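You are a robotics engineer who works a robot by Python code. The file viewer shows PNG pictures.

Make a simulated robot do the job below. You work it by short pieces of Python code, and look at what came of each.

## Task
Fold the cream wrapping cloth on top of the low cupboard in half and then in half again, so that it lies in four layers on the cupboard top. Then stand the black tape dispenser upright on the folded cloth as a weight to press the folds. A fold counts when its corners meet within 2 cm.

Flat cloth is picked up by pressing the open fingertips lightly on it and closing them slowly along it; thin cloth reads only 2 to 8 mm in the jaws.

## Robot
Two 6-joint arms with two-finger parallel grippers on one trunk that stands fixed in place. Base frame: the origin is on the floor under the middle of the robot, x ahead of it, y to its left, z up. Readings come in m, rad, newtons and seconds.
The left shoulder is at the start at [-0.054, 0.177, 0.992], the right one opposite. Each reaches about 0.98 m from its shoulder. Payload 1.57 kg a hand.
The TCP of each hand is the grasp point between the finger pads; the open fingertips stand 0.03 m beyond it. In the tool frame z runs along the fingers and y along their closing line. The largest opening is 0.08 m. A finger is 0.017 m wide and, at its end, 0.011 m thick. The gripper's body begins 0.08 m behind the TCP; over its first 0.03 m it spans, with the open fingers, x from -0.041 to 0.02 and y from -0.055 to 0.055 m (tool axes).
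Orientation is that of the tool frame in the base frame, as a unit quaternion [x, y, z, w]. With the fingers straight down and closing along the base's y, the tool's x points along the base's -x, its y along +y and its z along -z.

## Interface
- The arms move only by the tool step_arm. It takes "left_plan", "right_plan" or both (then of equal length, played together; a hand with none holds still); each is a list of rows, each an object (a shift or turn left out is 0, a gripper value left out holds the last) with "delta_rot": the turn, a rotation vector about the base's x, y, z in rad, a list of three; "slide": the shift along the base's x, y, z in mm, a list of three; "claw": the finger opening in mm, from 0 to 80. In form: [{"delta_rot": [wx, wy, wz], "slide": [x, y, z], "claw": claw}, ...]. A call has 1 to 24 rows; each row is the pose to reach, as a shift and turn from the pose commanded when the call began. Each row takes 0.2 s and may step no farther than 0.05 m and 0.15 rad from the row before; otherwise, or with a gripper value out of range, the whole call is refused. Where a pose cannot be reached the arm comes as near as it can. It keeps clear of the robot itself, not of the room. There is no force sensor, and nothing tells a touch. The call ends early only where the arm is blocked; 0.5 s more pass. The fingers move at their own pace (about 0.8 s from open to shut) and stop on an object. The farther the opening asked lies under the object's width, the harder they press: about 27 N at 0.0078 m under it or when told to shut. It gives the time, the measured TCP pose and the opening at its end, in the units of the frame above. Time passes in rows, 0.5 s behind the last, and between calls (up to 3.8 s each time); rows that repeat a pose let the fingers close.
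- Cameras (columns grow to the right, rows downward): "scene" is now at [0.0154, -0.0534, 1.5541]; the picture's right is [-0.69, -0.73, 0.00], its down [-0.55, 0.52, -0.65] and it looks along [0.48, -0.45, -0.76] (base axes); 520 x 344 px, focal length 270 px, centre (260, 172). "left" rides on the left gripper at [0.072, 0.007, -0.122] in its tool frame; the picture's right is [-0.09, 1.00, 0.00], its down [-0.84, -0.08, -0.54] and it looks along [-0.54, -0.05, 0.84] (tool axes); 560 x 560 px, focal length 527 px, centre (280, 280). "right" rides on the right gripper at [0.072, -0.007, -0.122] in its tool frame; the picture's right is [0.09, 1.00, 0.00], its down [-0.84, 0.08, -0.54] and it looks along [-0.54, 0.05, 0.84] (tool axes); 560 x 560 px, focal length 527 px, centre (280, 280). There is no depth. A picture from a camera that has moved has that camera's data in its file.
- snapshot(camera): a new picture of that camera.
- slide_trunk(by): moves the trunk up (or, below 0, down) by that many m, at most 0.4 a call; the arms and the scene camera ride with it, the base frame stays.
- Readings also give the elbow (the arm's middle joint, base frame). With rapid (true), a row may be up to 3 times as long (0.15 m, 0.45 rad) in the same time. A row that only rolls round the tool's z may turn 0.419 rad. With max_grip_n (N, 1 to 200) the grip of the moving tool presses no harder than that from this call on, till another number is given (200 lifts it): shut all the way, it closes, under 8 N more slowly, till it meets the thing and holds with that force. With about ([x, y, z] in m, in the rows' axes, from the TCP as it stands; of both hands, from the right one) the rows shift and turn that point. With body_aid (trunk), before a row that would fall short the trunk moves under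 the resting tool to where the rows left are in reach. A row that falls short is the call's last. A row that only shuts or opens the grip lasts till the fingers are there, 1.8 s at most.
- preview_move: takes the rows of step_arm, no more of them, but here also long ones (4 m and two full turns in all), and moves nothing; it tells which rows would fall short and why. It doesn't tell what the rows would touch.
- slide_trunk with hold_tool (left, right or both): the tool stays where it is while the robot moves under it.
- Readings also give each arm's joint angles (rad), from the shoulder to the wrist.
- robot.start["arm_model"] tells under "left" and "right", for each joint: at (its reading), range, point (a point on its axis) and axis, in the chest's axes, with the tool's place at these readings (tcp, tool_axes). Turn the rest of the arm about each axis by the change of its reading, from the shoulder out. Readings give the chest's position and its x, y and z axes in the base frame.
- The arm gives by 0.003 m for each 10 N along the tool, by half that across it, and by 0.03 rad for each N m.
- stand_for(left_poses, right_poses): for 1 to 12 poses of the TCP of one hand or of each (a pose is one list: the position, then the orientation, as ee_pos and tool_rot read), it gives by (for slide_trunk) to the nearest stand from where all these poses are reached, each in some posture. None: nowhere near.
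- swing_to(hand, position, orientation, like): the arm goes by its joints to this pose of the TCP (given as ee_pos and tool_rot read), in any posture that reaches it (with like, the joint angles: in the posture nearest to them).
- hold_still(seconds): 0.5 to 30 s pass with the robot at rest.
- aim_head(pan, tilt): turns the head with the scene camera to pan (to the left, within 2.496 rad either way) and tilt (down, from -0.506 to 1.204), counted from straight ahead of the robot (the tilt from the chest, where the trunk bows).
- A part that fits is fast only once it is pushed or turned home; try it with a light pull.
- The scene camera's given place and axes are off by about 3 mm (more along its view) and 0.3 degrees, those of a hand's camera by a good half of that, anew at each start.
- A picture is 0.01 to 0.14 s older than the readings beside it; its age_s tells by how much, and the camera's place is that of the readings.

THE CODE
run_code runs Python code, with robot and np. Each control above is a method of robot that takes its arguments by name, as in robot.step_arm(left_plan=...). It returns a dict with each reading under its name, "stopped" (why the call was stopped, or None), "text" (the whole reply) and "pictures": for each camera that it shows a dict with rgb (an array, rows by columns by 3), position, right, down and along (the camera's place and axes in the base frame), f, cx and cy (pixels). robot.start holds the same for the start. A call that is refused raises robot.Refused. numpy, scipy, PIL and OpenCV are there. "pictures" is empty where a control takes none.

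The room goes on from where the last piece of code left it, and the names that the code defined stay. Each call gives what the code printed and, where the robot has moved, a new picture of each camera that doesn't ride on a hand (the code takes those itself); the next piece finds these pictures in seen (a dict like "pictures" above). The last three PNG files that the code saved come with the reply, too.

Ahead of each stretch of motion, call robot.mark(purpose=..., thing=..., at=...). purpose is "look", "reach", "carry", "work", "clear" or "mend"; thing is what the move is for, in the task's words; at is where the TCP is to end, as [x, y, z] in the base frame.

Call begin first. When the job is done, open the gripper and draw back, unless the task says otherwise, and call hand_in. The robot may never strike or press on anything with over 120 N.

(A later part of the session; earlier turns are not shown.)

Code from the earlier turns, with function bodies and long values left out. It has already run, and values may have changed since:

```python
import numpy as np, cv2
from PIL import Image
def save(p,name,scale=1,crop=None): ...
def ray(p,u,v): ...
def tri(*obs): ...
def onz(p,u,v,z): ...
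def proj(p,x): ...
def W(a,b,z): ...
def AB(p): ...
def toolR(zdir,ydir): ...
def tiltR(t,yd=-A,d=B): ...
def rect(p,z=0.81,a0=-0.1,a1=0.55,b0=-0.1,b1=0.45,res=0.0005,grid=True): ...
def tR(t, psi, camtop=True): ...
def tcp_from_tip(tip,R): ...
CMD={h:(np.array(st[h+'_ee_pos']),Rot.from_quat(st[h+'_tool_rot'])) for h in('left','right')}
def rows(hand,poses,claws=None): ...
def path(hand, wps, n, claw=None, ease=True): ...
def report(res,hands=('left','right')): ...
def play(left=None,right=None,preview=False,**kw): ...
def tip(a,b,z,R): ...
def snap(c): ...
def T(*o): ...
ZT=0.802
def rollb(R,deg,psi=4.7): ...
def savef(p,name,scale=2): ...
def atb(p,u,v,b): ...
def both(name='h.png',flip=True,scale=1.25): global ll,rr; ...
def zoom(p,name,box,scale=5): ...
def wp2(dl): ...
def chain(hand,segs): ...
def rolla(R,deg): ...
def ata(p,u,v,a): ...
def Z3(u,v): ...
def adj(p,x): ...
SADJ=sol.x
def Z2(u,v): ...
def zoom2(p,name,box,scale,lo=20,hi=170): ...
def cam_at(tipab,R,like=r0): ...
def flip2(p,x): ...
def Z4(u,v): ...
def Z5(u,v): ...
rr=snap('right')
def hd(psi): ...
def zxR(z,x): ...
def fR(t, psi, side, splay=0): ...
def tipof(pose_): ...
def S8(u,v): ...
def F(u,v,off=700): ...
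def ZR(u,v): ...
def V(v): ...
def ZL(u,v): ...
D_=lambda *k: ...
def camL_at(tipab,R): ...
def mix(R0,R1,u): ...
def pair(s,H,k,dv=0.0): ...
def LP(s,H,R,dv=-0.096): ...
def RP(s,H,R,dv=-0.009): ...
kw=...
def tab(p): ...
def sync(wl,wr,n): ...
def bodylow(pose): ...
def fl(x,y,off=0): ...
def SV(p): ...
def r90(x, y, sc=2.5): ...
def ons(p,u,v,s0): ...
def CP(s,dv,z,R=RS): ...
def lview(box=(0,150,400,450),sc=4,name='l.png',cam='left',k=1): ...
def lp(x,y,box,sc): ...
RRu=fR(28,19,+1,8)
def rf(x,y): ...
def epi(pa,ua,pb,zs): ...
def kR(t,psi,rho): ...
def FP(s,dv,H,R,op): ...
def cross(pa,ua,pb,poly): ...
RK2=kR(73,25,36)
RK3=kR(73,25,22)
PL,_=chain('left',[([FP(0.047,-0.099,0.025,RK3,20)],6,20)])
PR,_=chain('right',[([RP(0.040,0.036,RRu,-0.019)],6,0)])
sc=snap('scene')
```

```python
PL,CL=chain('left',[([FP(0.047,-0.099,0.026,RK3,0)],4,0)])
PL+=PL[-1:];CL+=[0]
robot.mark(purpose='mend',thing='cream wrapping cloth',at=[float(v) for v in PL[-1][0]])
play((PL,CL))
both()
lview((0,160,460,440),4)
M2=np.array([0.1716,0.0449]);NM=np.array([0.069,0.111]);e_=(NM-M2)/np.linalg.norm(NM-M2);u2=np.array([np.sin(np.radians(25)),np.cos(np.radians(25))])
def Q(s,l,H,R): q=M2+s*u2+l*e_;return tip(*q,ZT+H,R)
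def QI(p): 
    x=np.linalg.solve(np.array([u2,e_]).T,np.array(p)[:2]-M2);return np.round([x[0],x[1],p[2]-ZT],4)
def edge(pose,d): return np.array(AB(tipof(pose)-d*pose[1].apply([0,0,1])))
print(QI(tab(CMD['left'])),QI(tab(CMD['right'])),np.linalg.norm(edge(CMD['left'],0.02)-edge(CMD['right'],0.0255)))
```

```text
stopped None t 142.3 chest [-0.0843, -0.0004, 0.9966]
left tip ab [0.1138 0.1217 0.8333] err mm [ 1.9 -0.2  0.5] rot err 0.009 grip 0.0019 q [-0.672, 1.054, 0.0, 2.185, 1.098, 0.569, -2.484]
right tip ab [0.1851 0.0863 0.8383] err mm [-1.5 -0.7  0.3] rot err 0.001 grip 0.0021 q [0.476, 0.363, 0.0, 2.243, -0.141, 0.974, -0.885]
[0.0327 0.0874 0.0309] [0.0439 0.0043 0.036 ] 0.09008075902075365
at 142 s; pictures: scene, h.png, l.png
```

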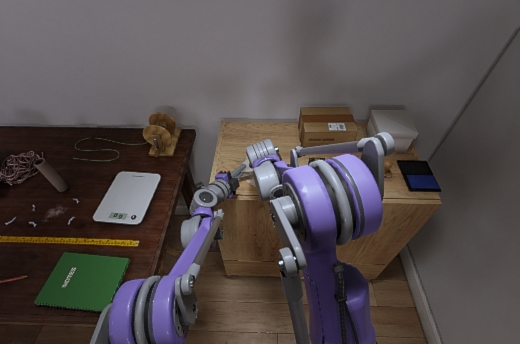

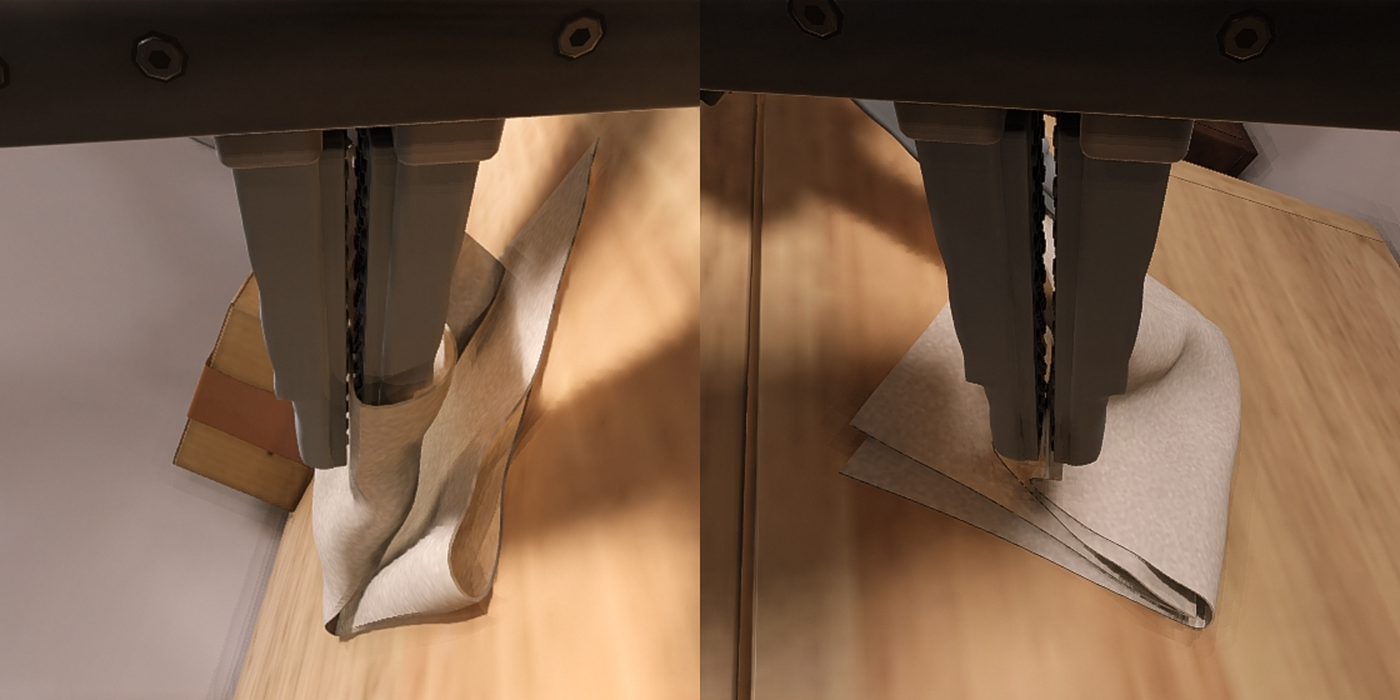

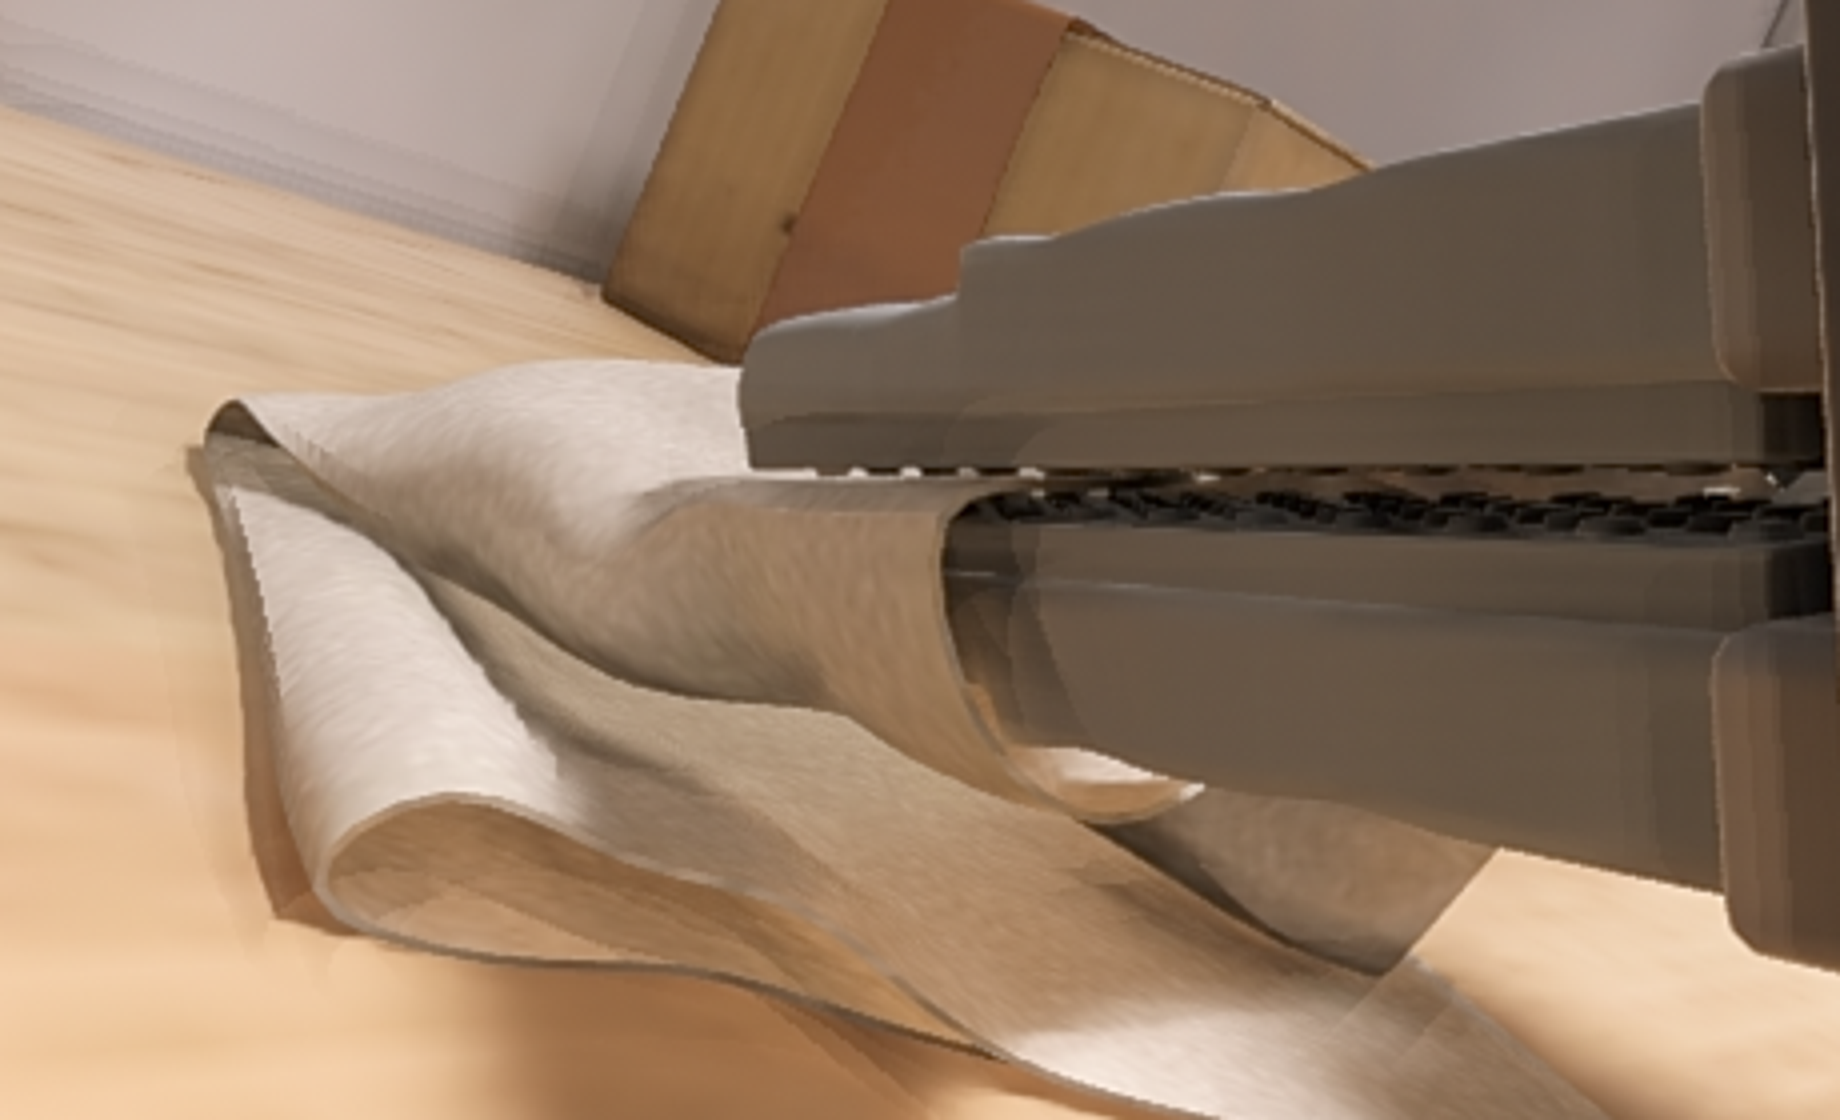

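```python
RRg=fR(10,24,+1,0);RLg=kR(76,22,6)
R0l=CMD['left'][1];R0r=CMD['right'][1]
wr=[Q(0.066,0.007,0.070,mix(R0r,RRg,0.3)),Q(0.105,0.009,0.090,mix(R0r,RRg,0.6)),Q(0.140,0.010,0.085,mix(R0r,RRg,0.85)),Q(0.169,0.010,0.066,RRg)]
wl=[Q(0.053,0.091,0.072,mix(R0l,RLg,0.3)),Q(0.090,0.094,0.095,mix(R0l,RLg,0.6)),Q(0.124,0.095,0.091,mix(R0l,RLg,0.85)),Q(0.152,0.095,0.074,RLg)]
pl,pr=sync(wl,wr,17)
def chk(pl,pr):
    for a,b in list(zip(pl[0],pr[0]))[::2]+[(pl[0][-1],pr[0][-1])]: print(QI(tab(a)),QI(tab(b)),round(np.linalg.norm(tab(a)-tab(b)),4),round(np.linalg.norm(edge(a,0.018)-edge(b,0.0255)),4),round(bodylow(a),3))
chk(pl,pr);print(tab(wl[-1]),tab(wr[-1]))
play(pl,pr,preview=True)
```

```text
[0.0347 0.0879 0.0374] [0.0461 0.0047 0.0413] 0.0826 0.0898 0.013
[0.0412 0.0892 0.0539] [0.0533 0.0057 0.0549] 0.0828 0.089 0.029
[0.0519 0.0908 0.0707] [0.0648 0.0069 0.0689] 0.0832 0.0883 0.045
[0.068  0.0926 0.0858] [0.0819 0.008  0.082 ] 0.0839 0.088 0.06
[0.0885 0.0939 0.0949] [0.1034 0.0089 0.09  ] 0.0844 0.0878 0.068
[0.11   0.0947 0.0934] [0.1256 0.0097 0.088 ] 0.0845 0.0874 0.066
[0.1288 0.0951 0.0896] [0.145  0.01   0.0834] 0.0846 0.0869 0.062
[0.1428 0.0951 0.0817] [0.1595 0.0101 0.0745] 0.0847 0.0866 0.053
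[0.152 0.095 0.074] [0.169 0.01  0.066] 0.0848 0.0864 0.046
[0.152 0.095 0.074] [0.169 0.01  0.066] 0.0848 0.0864 0.046
[0.15598564 0.23412292 0.876     ] [0.23462957 0.20349361 0.868     ]
every row is in reach
at 142 s; pictures: scene
```

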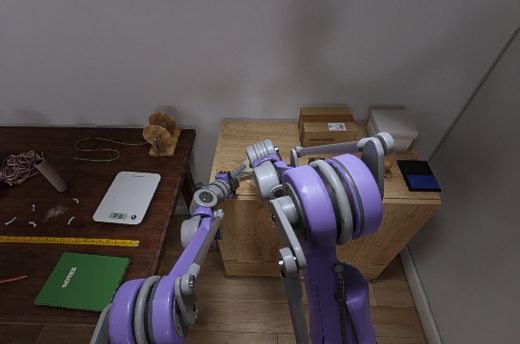

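```python
robot.mark(purpose='mend',thing='cream wrapping cloth',at=[float(v) for v in pr[0][-1][0]])
play(pl,pr)
both()
sc=snap('scene'); save(sc,'s.png',10,(215,130,295,200))
im=np.hstack([rect(p,**kw) for p in(ll,rr)]);Image.fromarray(im).resize((int(im.shape[1]*1.4),int(im.shape[0]*1.4)),Image.LANCZOS).save('r.png')
```

```text
stopped None t 146.1 chest [-0.0842, -0.0005, 0.9966]
left tip ab [0.1587 0.2352 0.8752] err mm [ 2.6  1.1 -0.8] rot err 0.012 grip 0.0019 q [-0.764, 1.419, 0.0, 1.669, 1.103, 0.426, -2.73]
right tip ab [0.2322 0.2019 0.8667] err mm [-2.3 -1.6 -1.2] rot err 0.007 grip 0.0021 q [0.634, 0.75, 0.0, 1.744, -0.009, 1.309, -0.984]
at 146 s; pictures: scene, h.png, s.png, r.png
```

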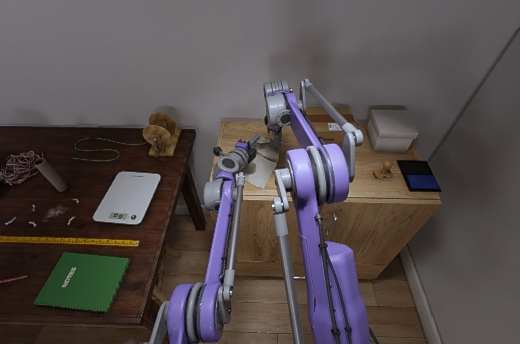

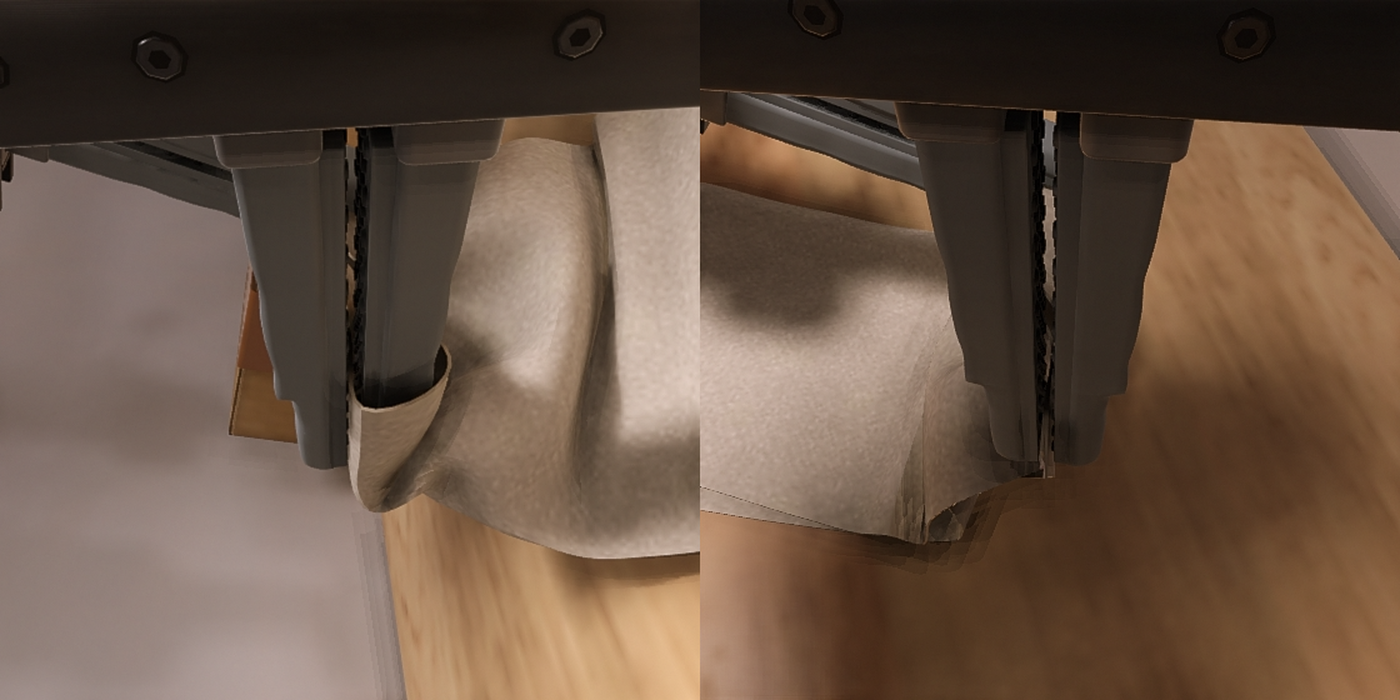

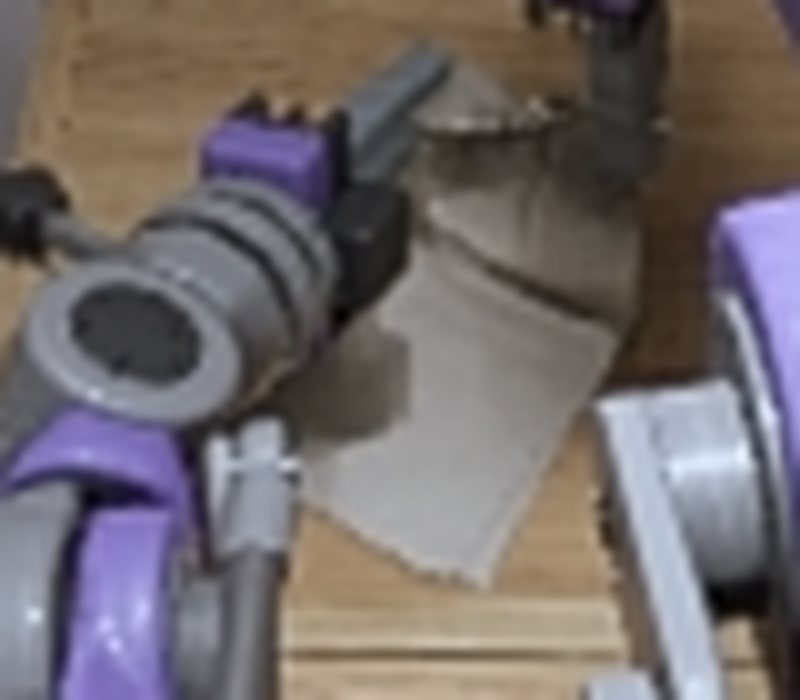

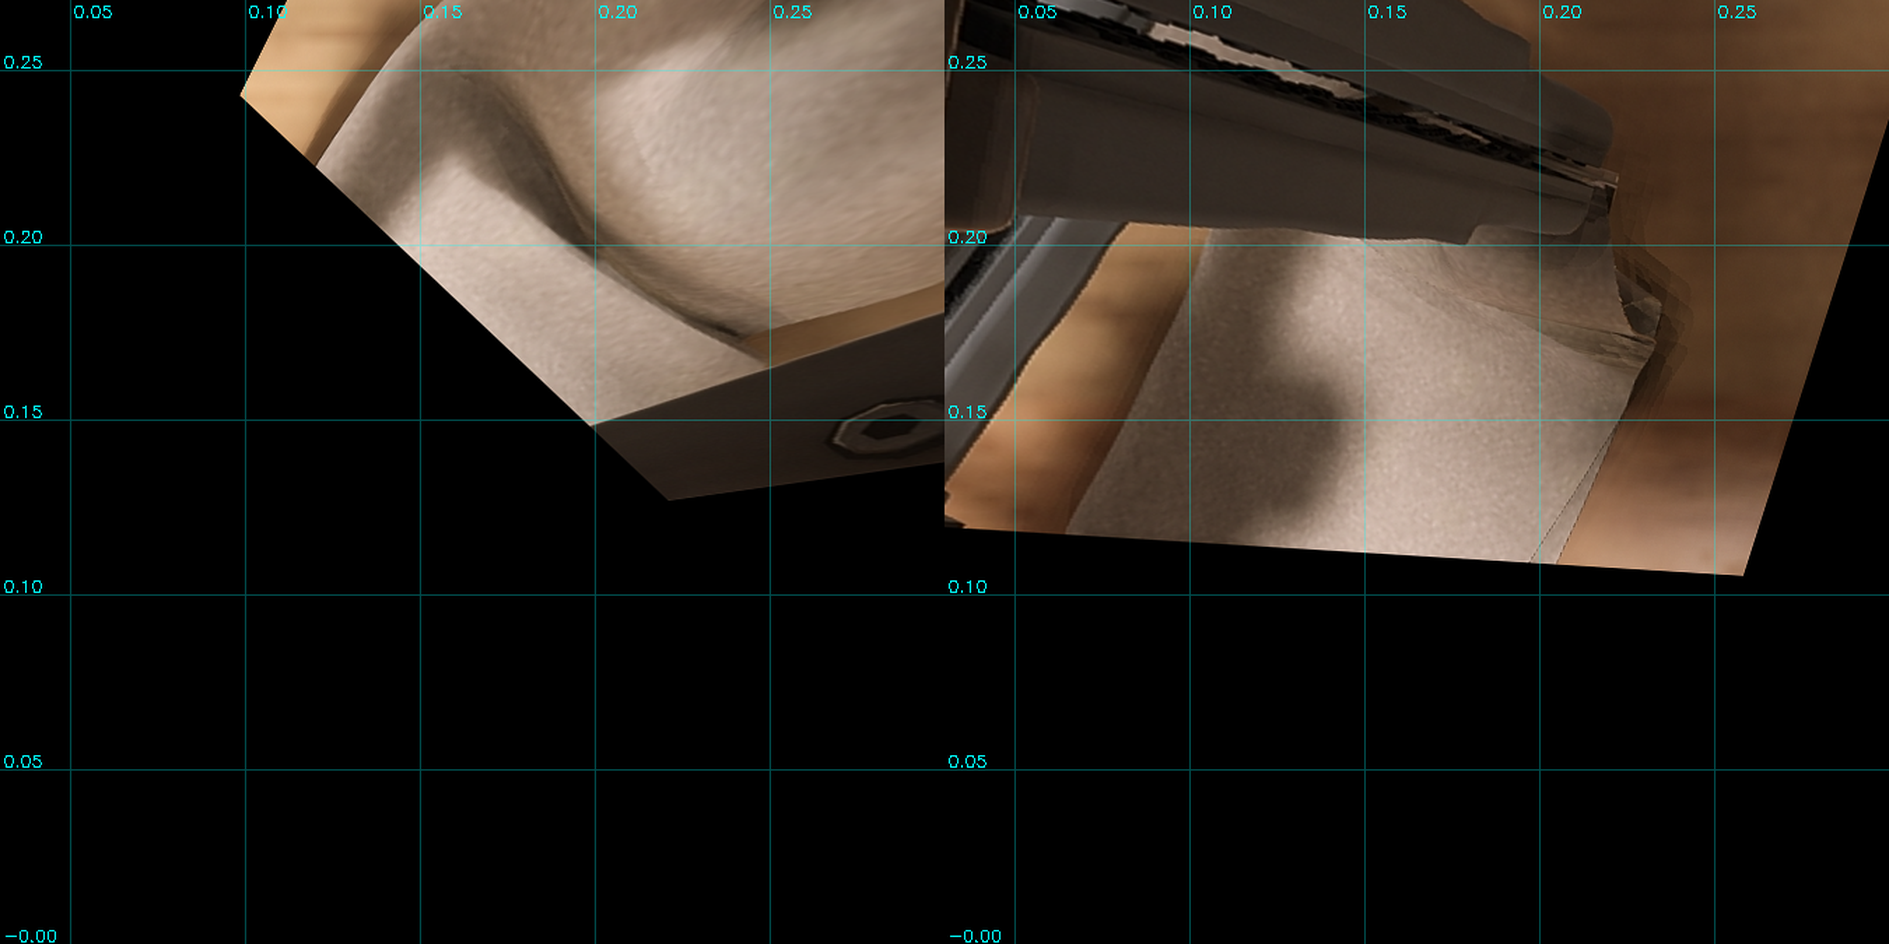

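```python
zoom2('right','z1.png',(100,280,330,480),7,10,190)
zoom2('left','z2.png',(260,80,560,480),3,10,220)
s2=adj(sc,SADJ)
for (x,y) in((610,322),(520,285),(430,228),(485,585)):
    print([QI(AB(onz(s2,215+x/10,130+y/10,ZT+z))) for z in(0.002,0.01)])
for (x,y) in((925,543),(930,430),(960,540)): print([QI(AB(onz(rr,*fl(x,y,700),ZT+z))) for z in(0.002,0.01)])
```

```text
[array([0.1407, 0.0044, 0.002 ]), array([0.1342, 0.0015, 0.01  ])]
[array([0.1373, 0.044 , 0.002 ]), array([0.1308, 0.0407, 0.01  ])]
[array([0.1429, 0.0898, 0.002 ]), array([0.1364, 0.086 , 0.01  ])]
[array([ 0.0084, -0.01  ,  0.002 ]), array([ 0.0033, -0.0128,  0.01  ])]
[array([ 0.1419, -0.002 ,  0.002 ]), array([ 0.1425, -0.0042,  0.01  ])]
[array([0.1299, 0.0371, 0.002 ]), array([0.131 , 0.0334, 0.01  ])]
[array([0.1522, 0.0008, 0.002 ]), array([ 0.1525, -0.0015,  0.01  ])]
at 146 s; pictures: z1.png, z2.png
```

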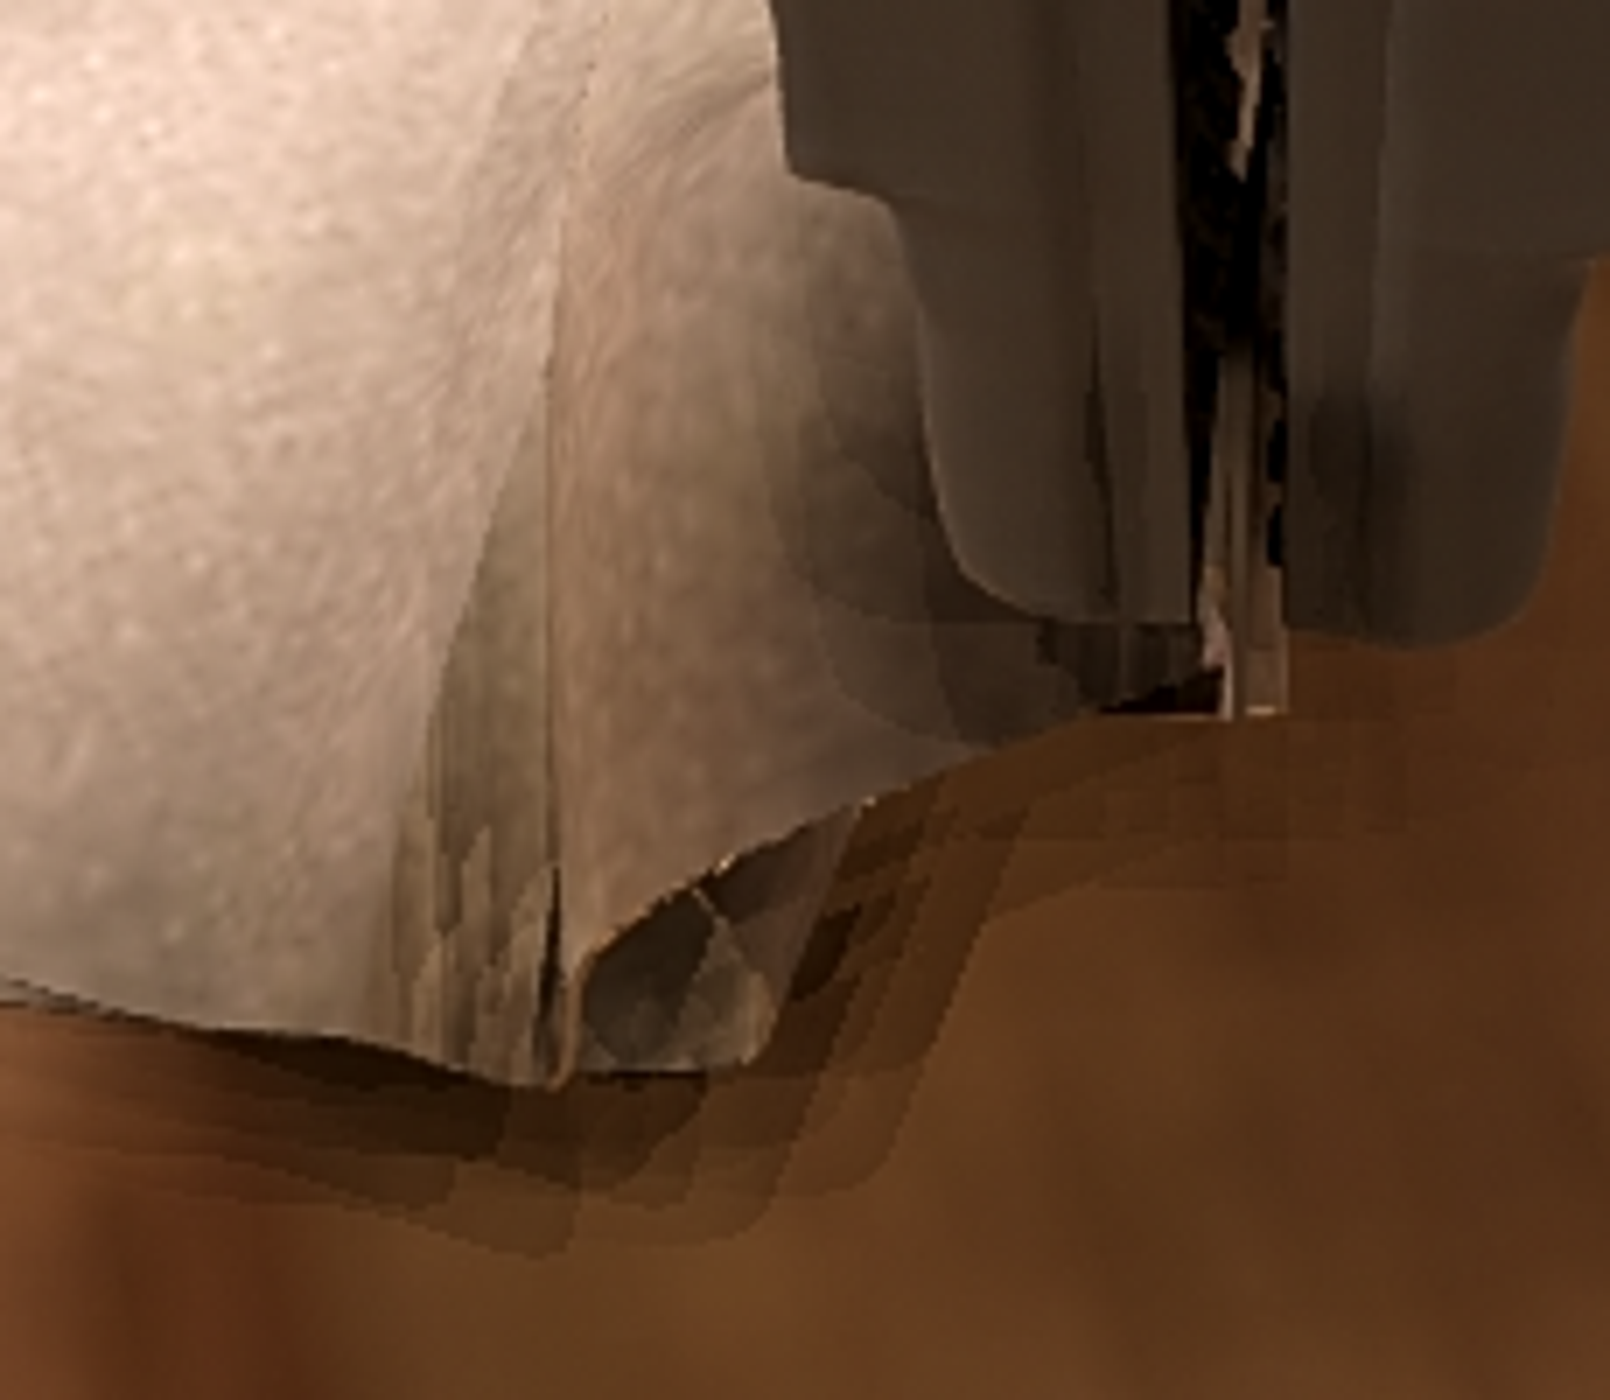

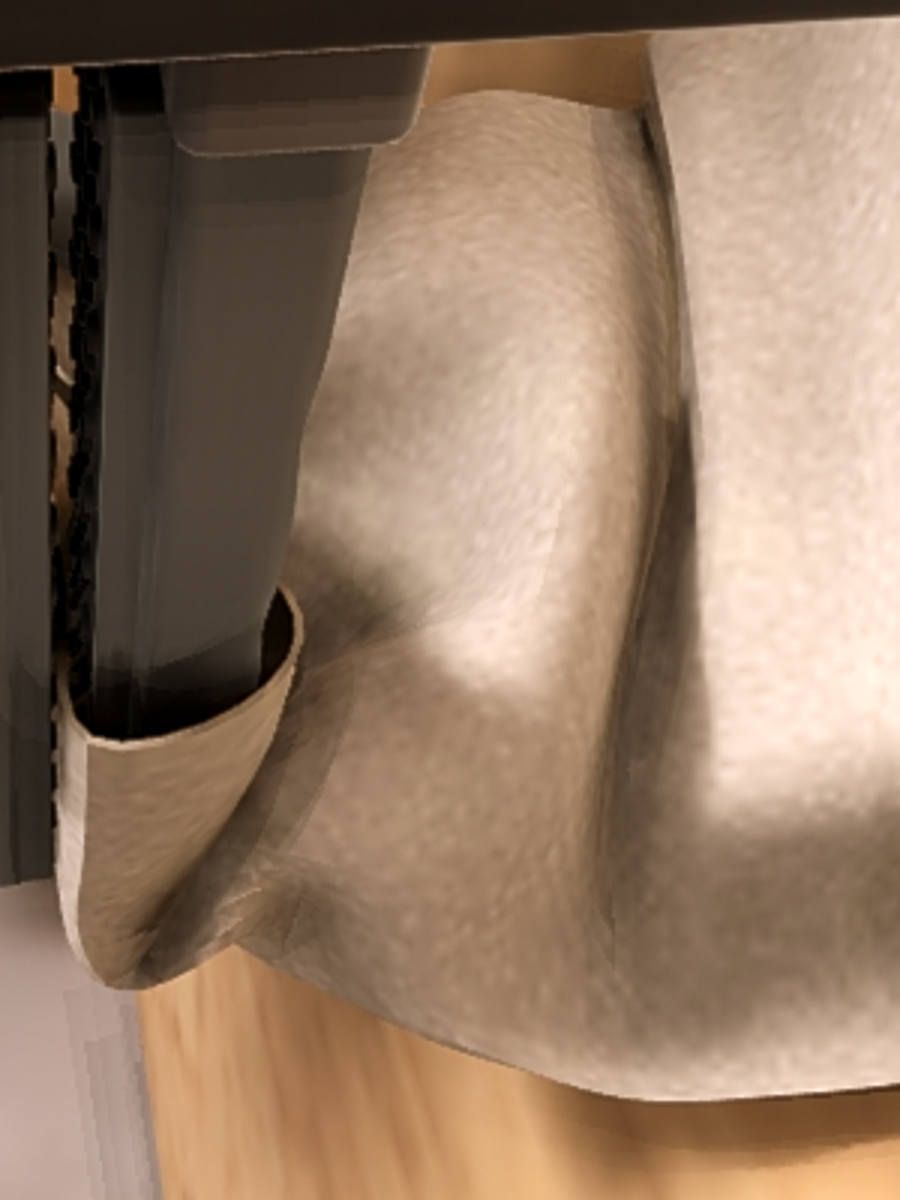

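```python
RRh=fR(40,27,+1,-2);RLh=kR(71,28,8)
wr=[Q(0.150,0.0115,0.059,mix(RRg,RRh,0.25)),Q(0.120,0.011,0.053,mix(RRg,RRh,0.55)),Q(0.088,0.0105,0.044,mix(RRg,RRh,0.85)),Q(0.060,0.010,0.033,RRh)]
wl=[Q(0.137,0.091,0.066,mix(RLg,RLh,0.25)),Q(0.110,0.091,0.059,mix(RLg,RLh,0.55)),Q(0.079,0.0915,0.050,mix(RLg,RLh,0.85)),Q(0.052,0.092,0.040,RLh)]
pl,pr=sync(wl,wr,16)
chk(pl,pr)
play(pl,pr,preview=True)
```

```text
[0.1491 0.0939 0.0721] [0.1651 0.0104 0.0643] 0.0832 0.0846 0.044
[0.1403 0.0916 0.0673] [0.154  0.0113 0.0602] 0.08 0.0809 0.041
[0.1279 0.0903 0.0632] [0.1394 0.0115 0.0567] 0.0783 0.0789 0.038
[0.1124 0.091  0.0596] [0.1225 0.011  0.0536] 0.0794 0.0796 0.036
[0.0959 0.0912 0.0551] [0.1053 0.0108 0.0492] 0.0799 0.0799 0.034
[0.0799 0.0915 0.0503] [0.0889 0.0105 0.0443] 0.0805 0.0802 0.03
[0.0662 0.0917 0.0455] [0.0748 0.0103 0.0392] 0.081 0.0806 0.026
[0.0557 0.0919 0.0415] [0.0639 0.0101 0.0347] 0.0814 0.0809 0.023
[0.052 0.092 0.04 ] [0.06  0.01  0.033] 0.0816 0.081 0.022
every row is in reach
at 146 s; pictures: scene
```

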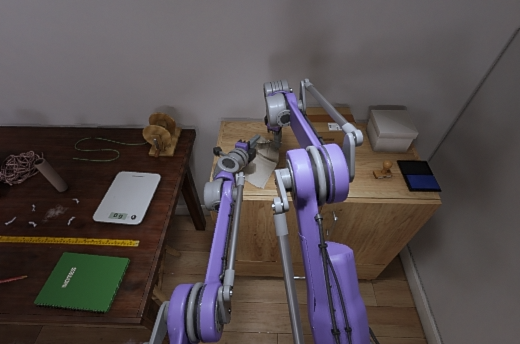

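```python
robot.mark(purpose='work',thing='cream wrapping cloth',at=[float(v) for v in pr[0][-1][0]])
play(pl,pr)
both()
im=np.hstack([rect(p,**kw) for p in(ll,rr)]);Image.fromarray(im).resize((int(im.shape[1]*1.4),int(im.shape[0]*1.4)),Image.LANCZOS).save('r.png')
lview((0,160,460,440),4)
```

```text
stopped None t 149.7 chest [-0.0843, -0.0004, 0.9966]
left tip ab [0.1163 0.1433 0.842 ] err mm [0.1 1.4 0. ] rot err 0.003 grip 0.0019 q [-0.667, 1.098, 0.0, 2.061, 1.07, 0.634, -2.726]
right tip ab [0.1885 0.1057 0.8349] err mm [ 0.   1.  -0.1] rot err 0.004 grip 0.0021 q [0.337, 0.476, 0.0, 2.265, -0.592, 1.094, -0.436]
at 150 s; pictures: scene, h.png, r.png, l.png
```

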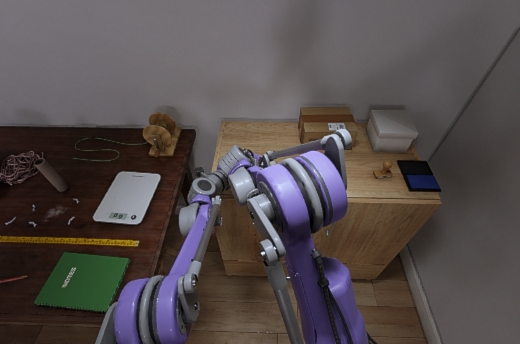

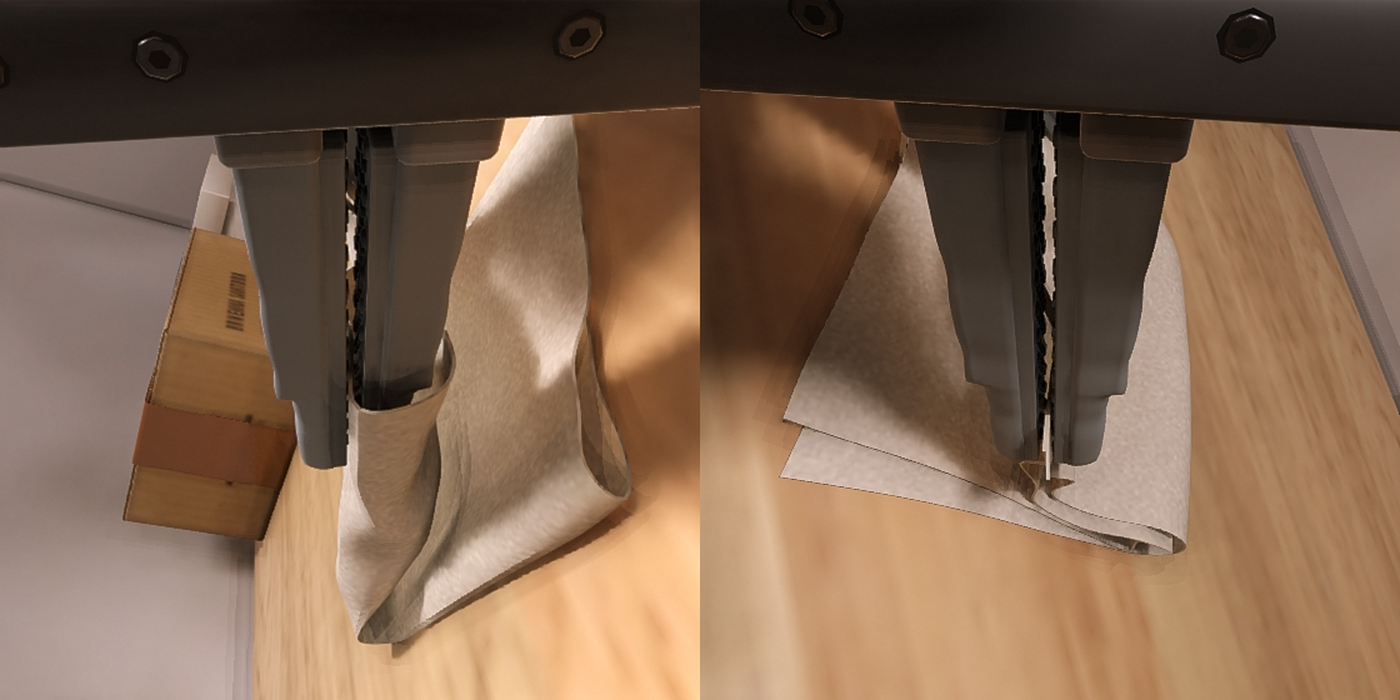

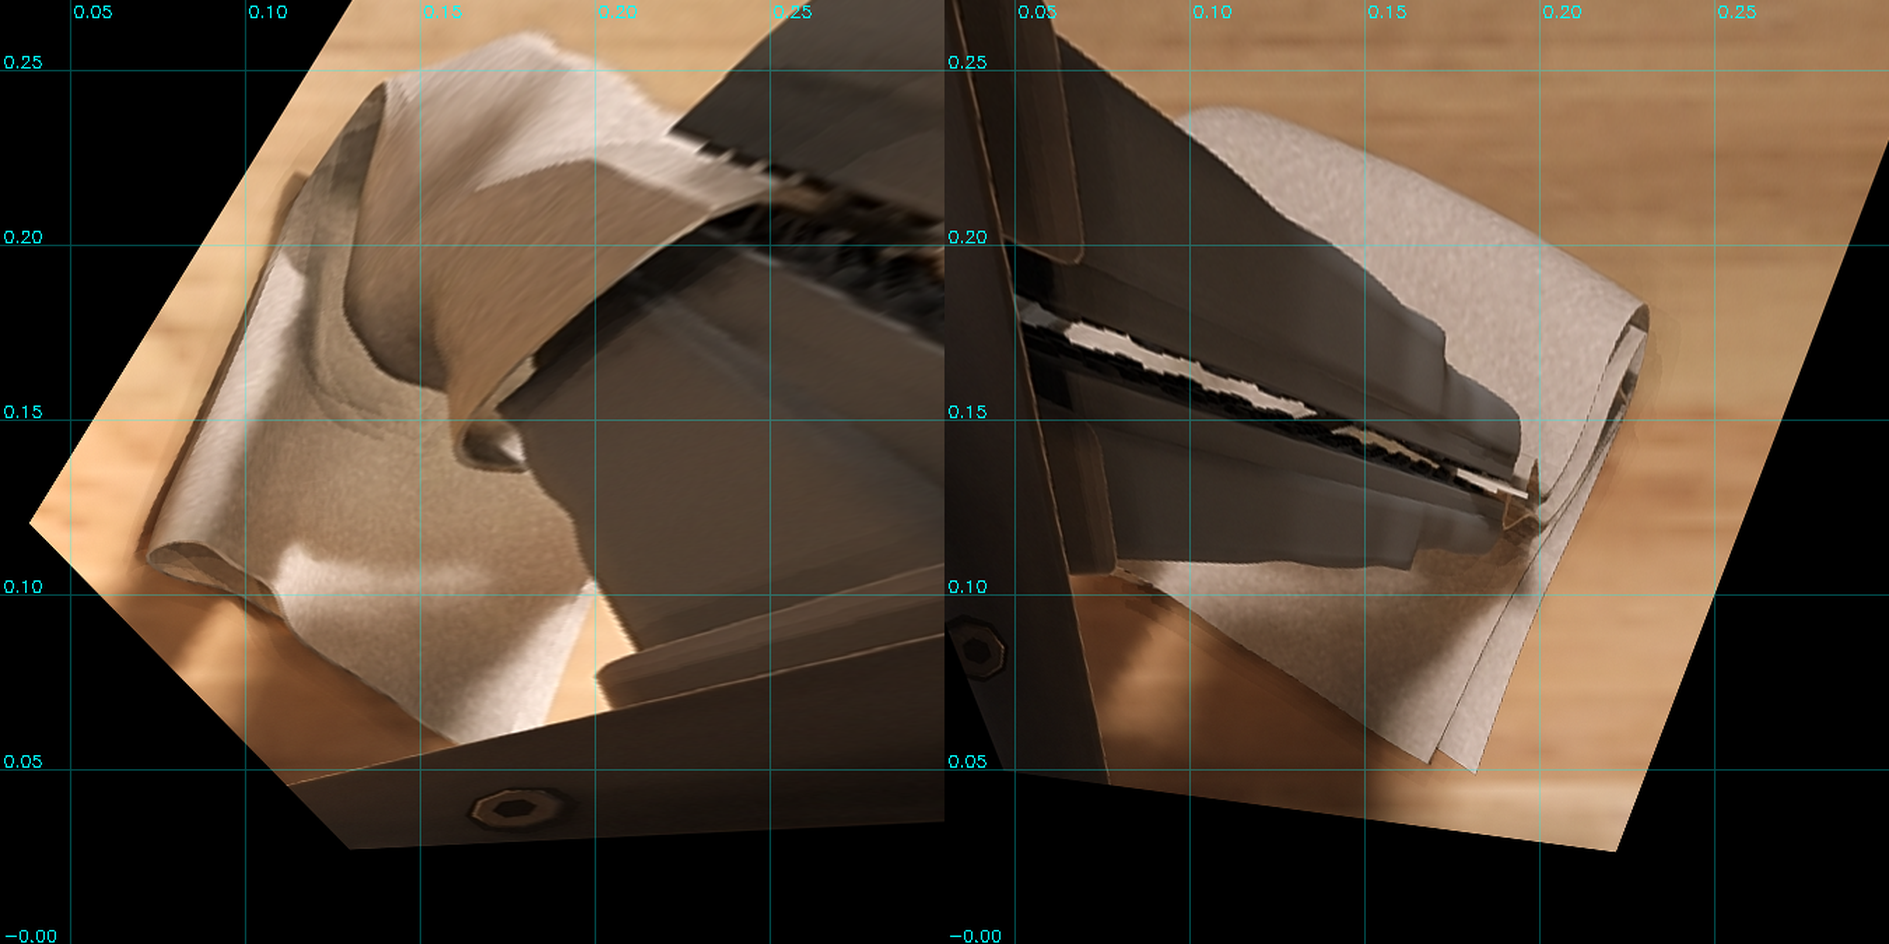

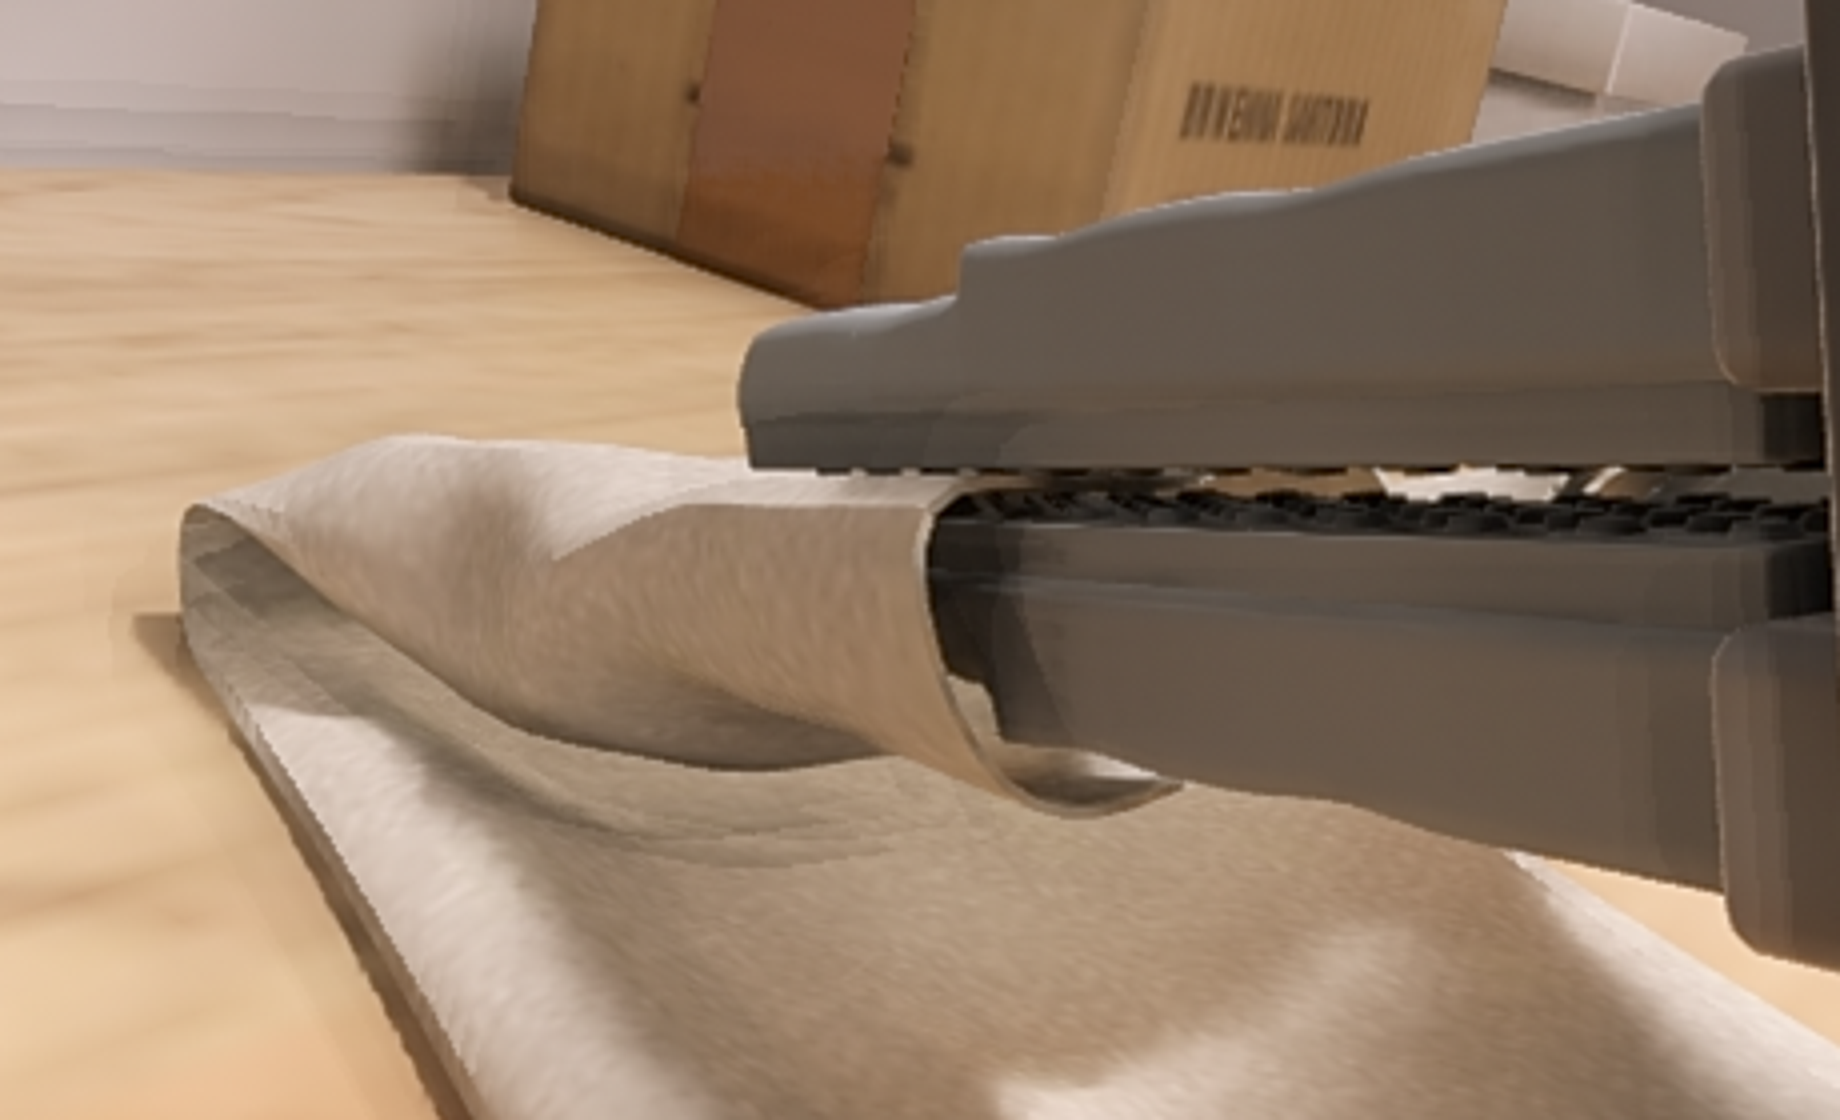

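```python
c1=AB(onz(rr,*fl(783,420,700),ZT+0.001));c2=AB(onz(rr,*fl(779,477,700),ZT));nm=AB(onz(ll,*fl(625,499),ZT+0.003))
print(c1,c2,nm)
M2=(c1[:2]+c2[:2])/2;NM=nm[:2];e_=(NM-M2)/np.linalg.norm(NM-M2);u2=np.array([np.sin(np.radians(22.5)),np.cos(np.radians(22.5))])
print(np.linalg.norm(NM-M2),QI(tab(CMD['left'])),QI(tab(CMD['right'])))
RRi=fR(44,28,+1,-2);RLi=kR(71,28,4)
wr=[Q(0.0265,0.013,0.017,RRi)];wl=[Q(0.021,0.0965,0.025,RLi)]
pl,pr=sync(wl,wr,7);chk(pl,pr)
play(pl,pr,preview=True)
```

```text
[0.16832271 0.05166509 0.803     ] [0.18144916 0.04882904 0.802     ] [0.06996355 0.11015786 0.805     ]
0.12082222727175855 [0.0509 0.0899 0.04  ] [0.0545 0.0083 0.033 ]
[0.0479 0.0906 0.0385] [0.0517 0.0087 0.0314] 0.0818 0.0811 0.02
[0.0386 0.0926 0.0338] [0.043  0.0102 0.0264] 0.0823 0.0815 0.016
[0.0282 0.0949 0.0286] [0.0333 0.0118 0.0209] 0.083 0.0819 0.011
[0.021  0.0965 0.025 ] [0.0265 0.013  0.017 ] 0.0834 0.0822 0.008
[0.021  0.0965 0.025 ] [0.0265 0.013  0.017 ] 0.0834 0.0822 0.008
every row is in reach
at 150 s; pictures: scene
```

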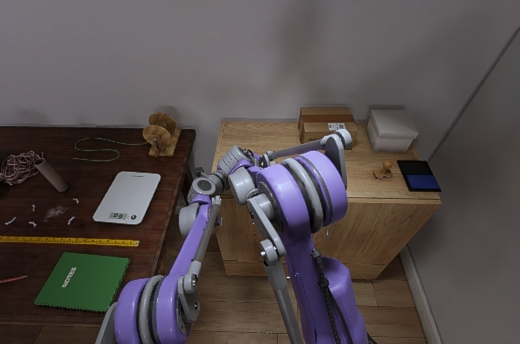

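```python
RLi=kR(69,28,4);wl=[Q(0.021,0.0965,0.025,RLi)]
pl,pr=sync(wl,wr,7)
robot.mark(purpose='work',thing='cream wrapping cloth',at=[float(v) for v in pr[0][-1][0]])
play(pl,pr)
both()
im=np.hstack([rect(p,**kw) for p in(ll,rr)]);Image.fromarray(im).resize((int(im.shape[1]*1.4),int(im.shape[0]*1.4)),Image.LANCZOS).save('r.png')
lview((0,160,460,440),4)
```

```text
stopped None t 151.6 chest [-0.0843, -0.0004, 0.9965]
left tip ab [0.0986 0.1176 0.8261] err mm [-0.4  0.  -0.9] rot err 0.005 grip 0.0019 q [-0.641, 1.056, 0.0, 2.138, 1.033, 0.661, -2.773]
right tip ab [0.1742 0.0794 0.8185] err mm [ 0.5 -1.7 -0.5] rot err 0.003 grip 0.002 q [0.258, 0.504, 0.0, 2.372, -0.705, 1.131, -0.311]
at 152 s; pictures: scene, h.png, r.png, l.png
```

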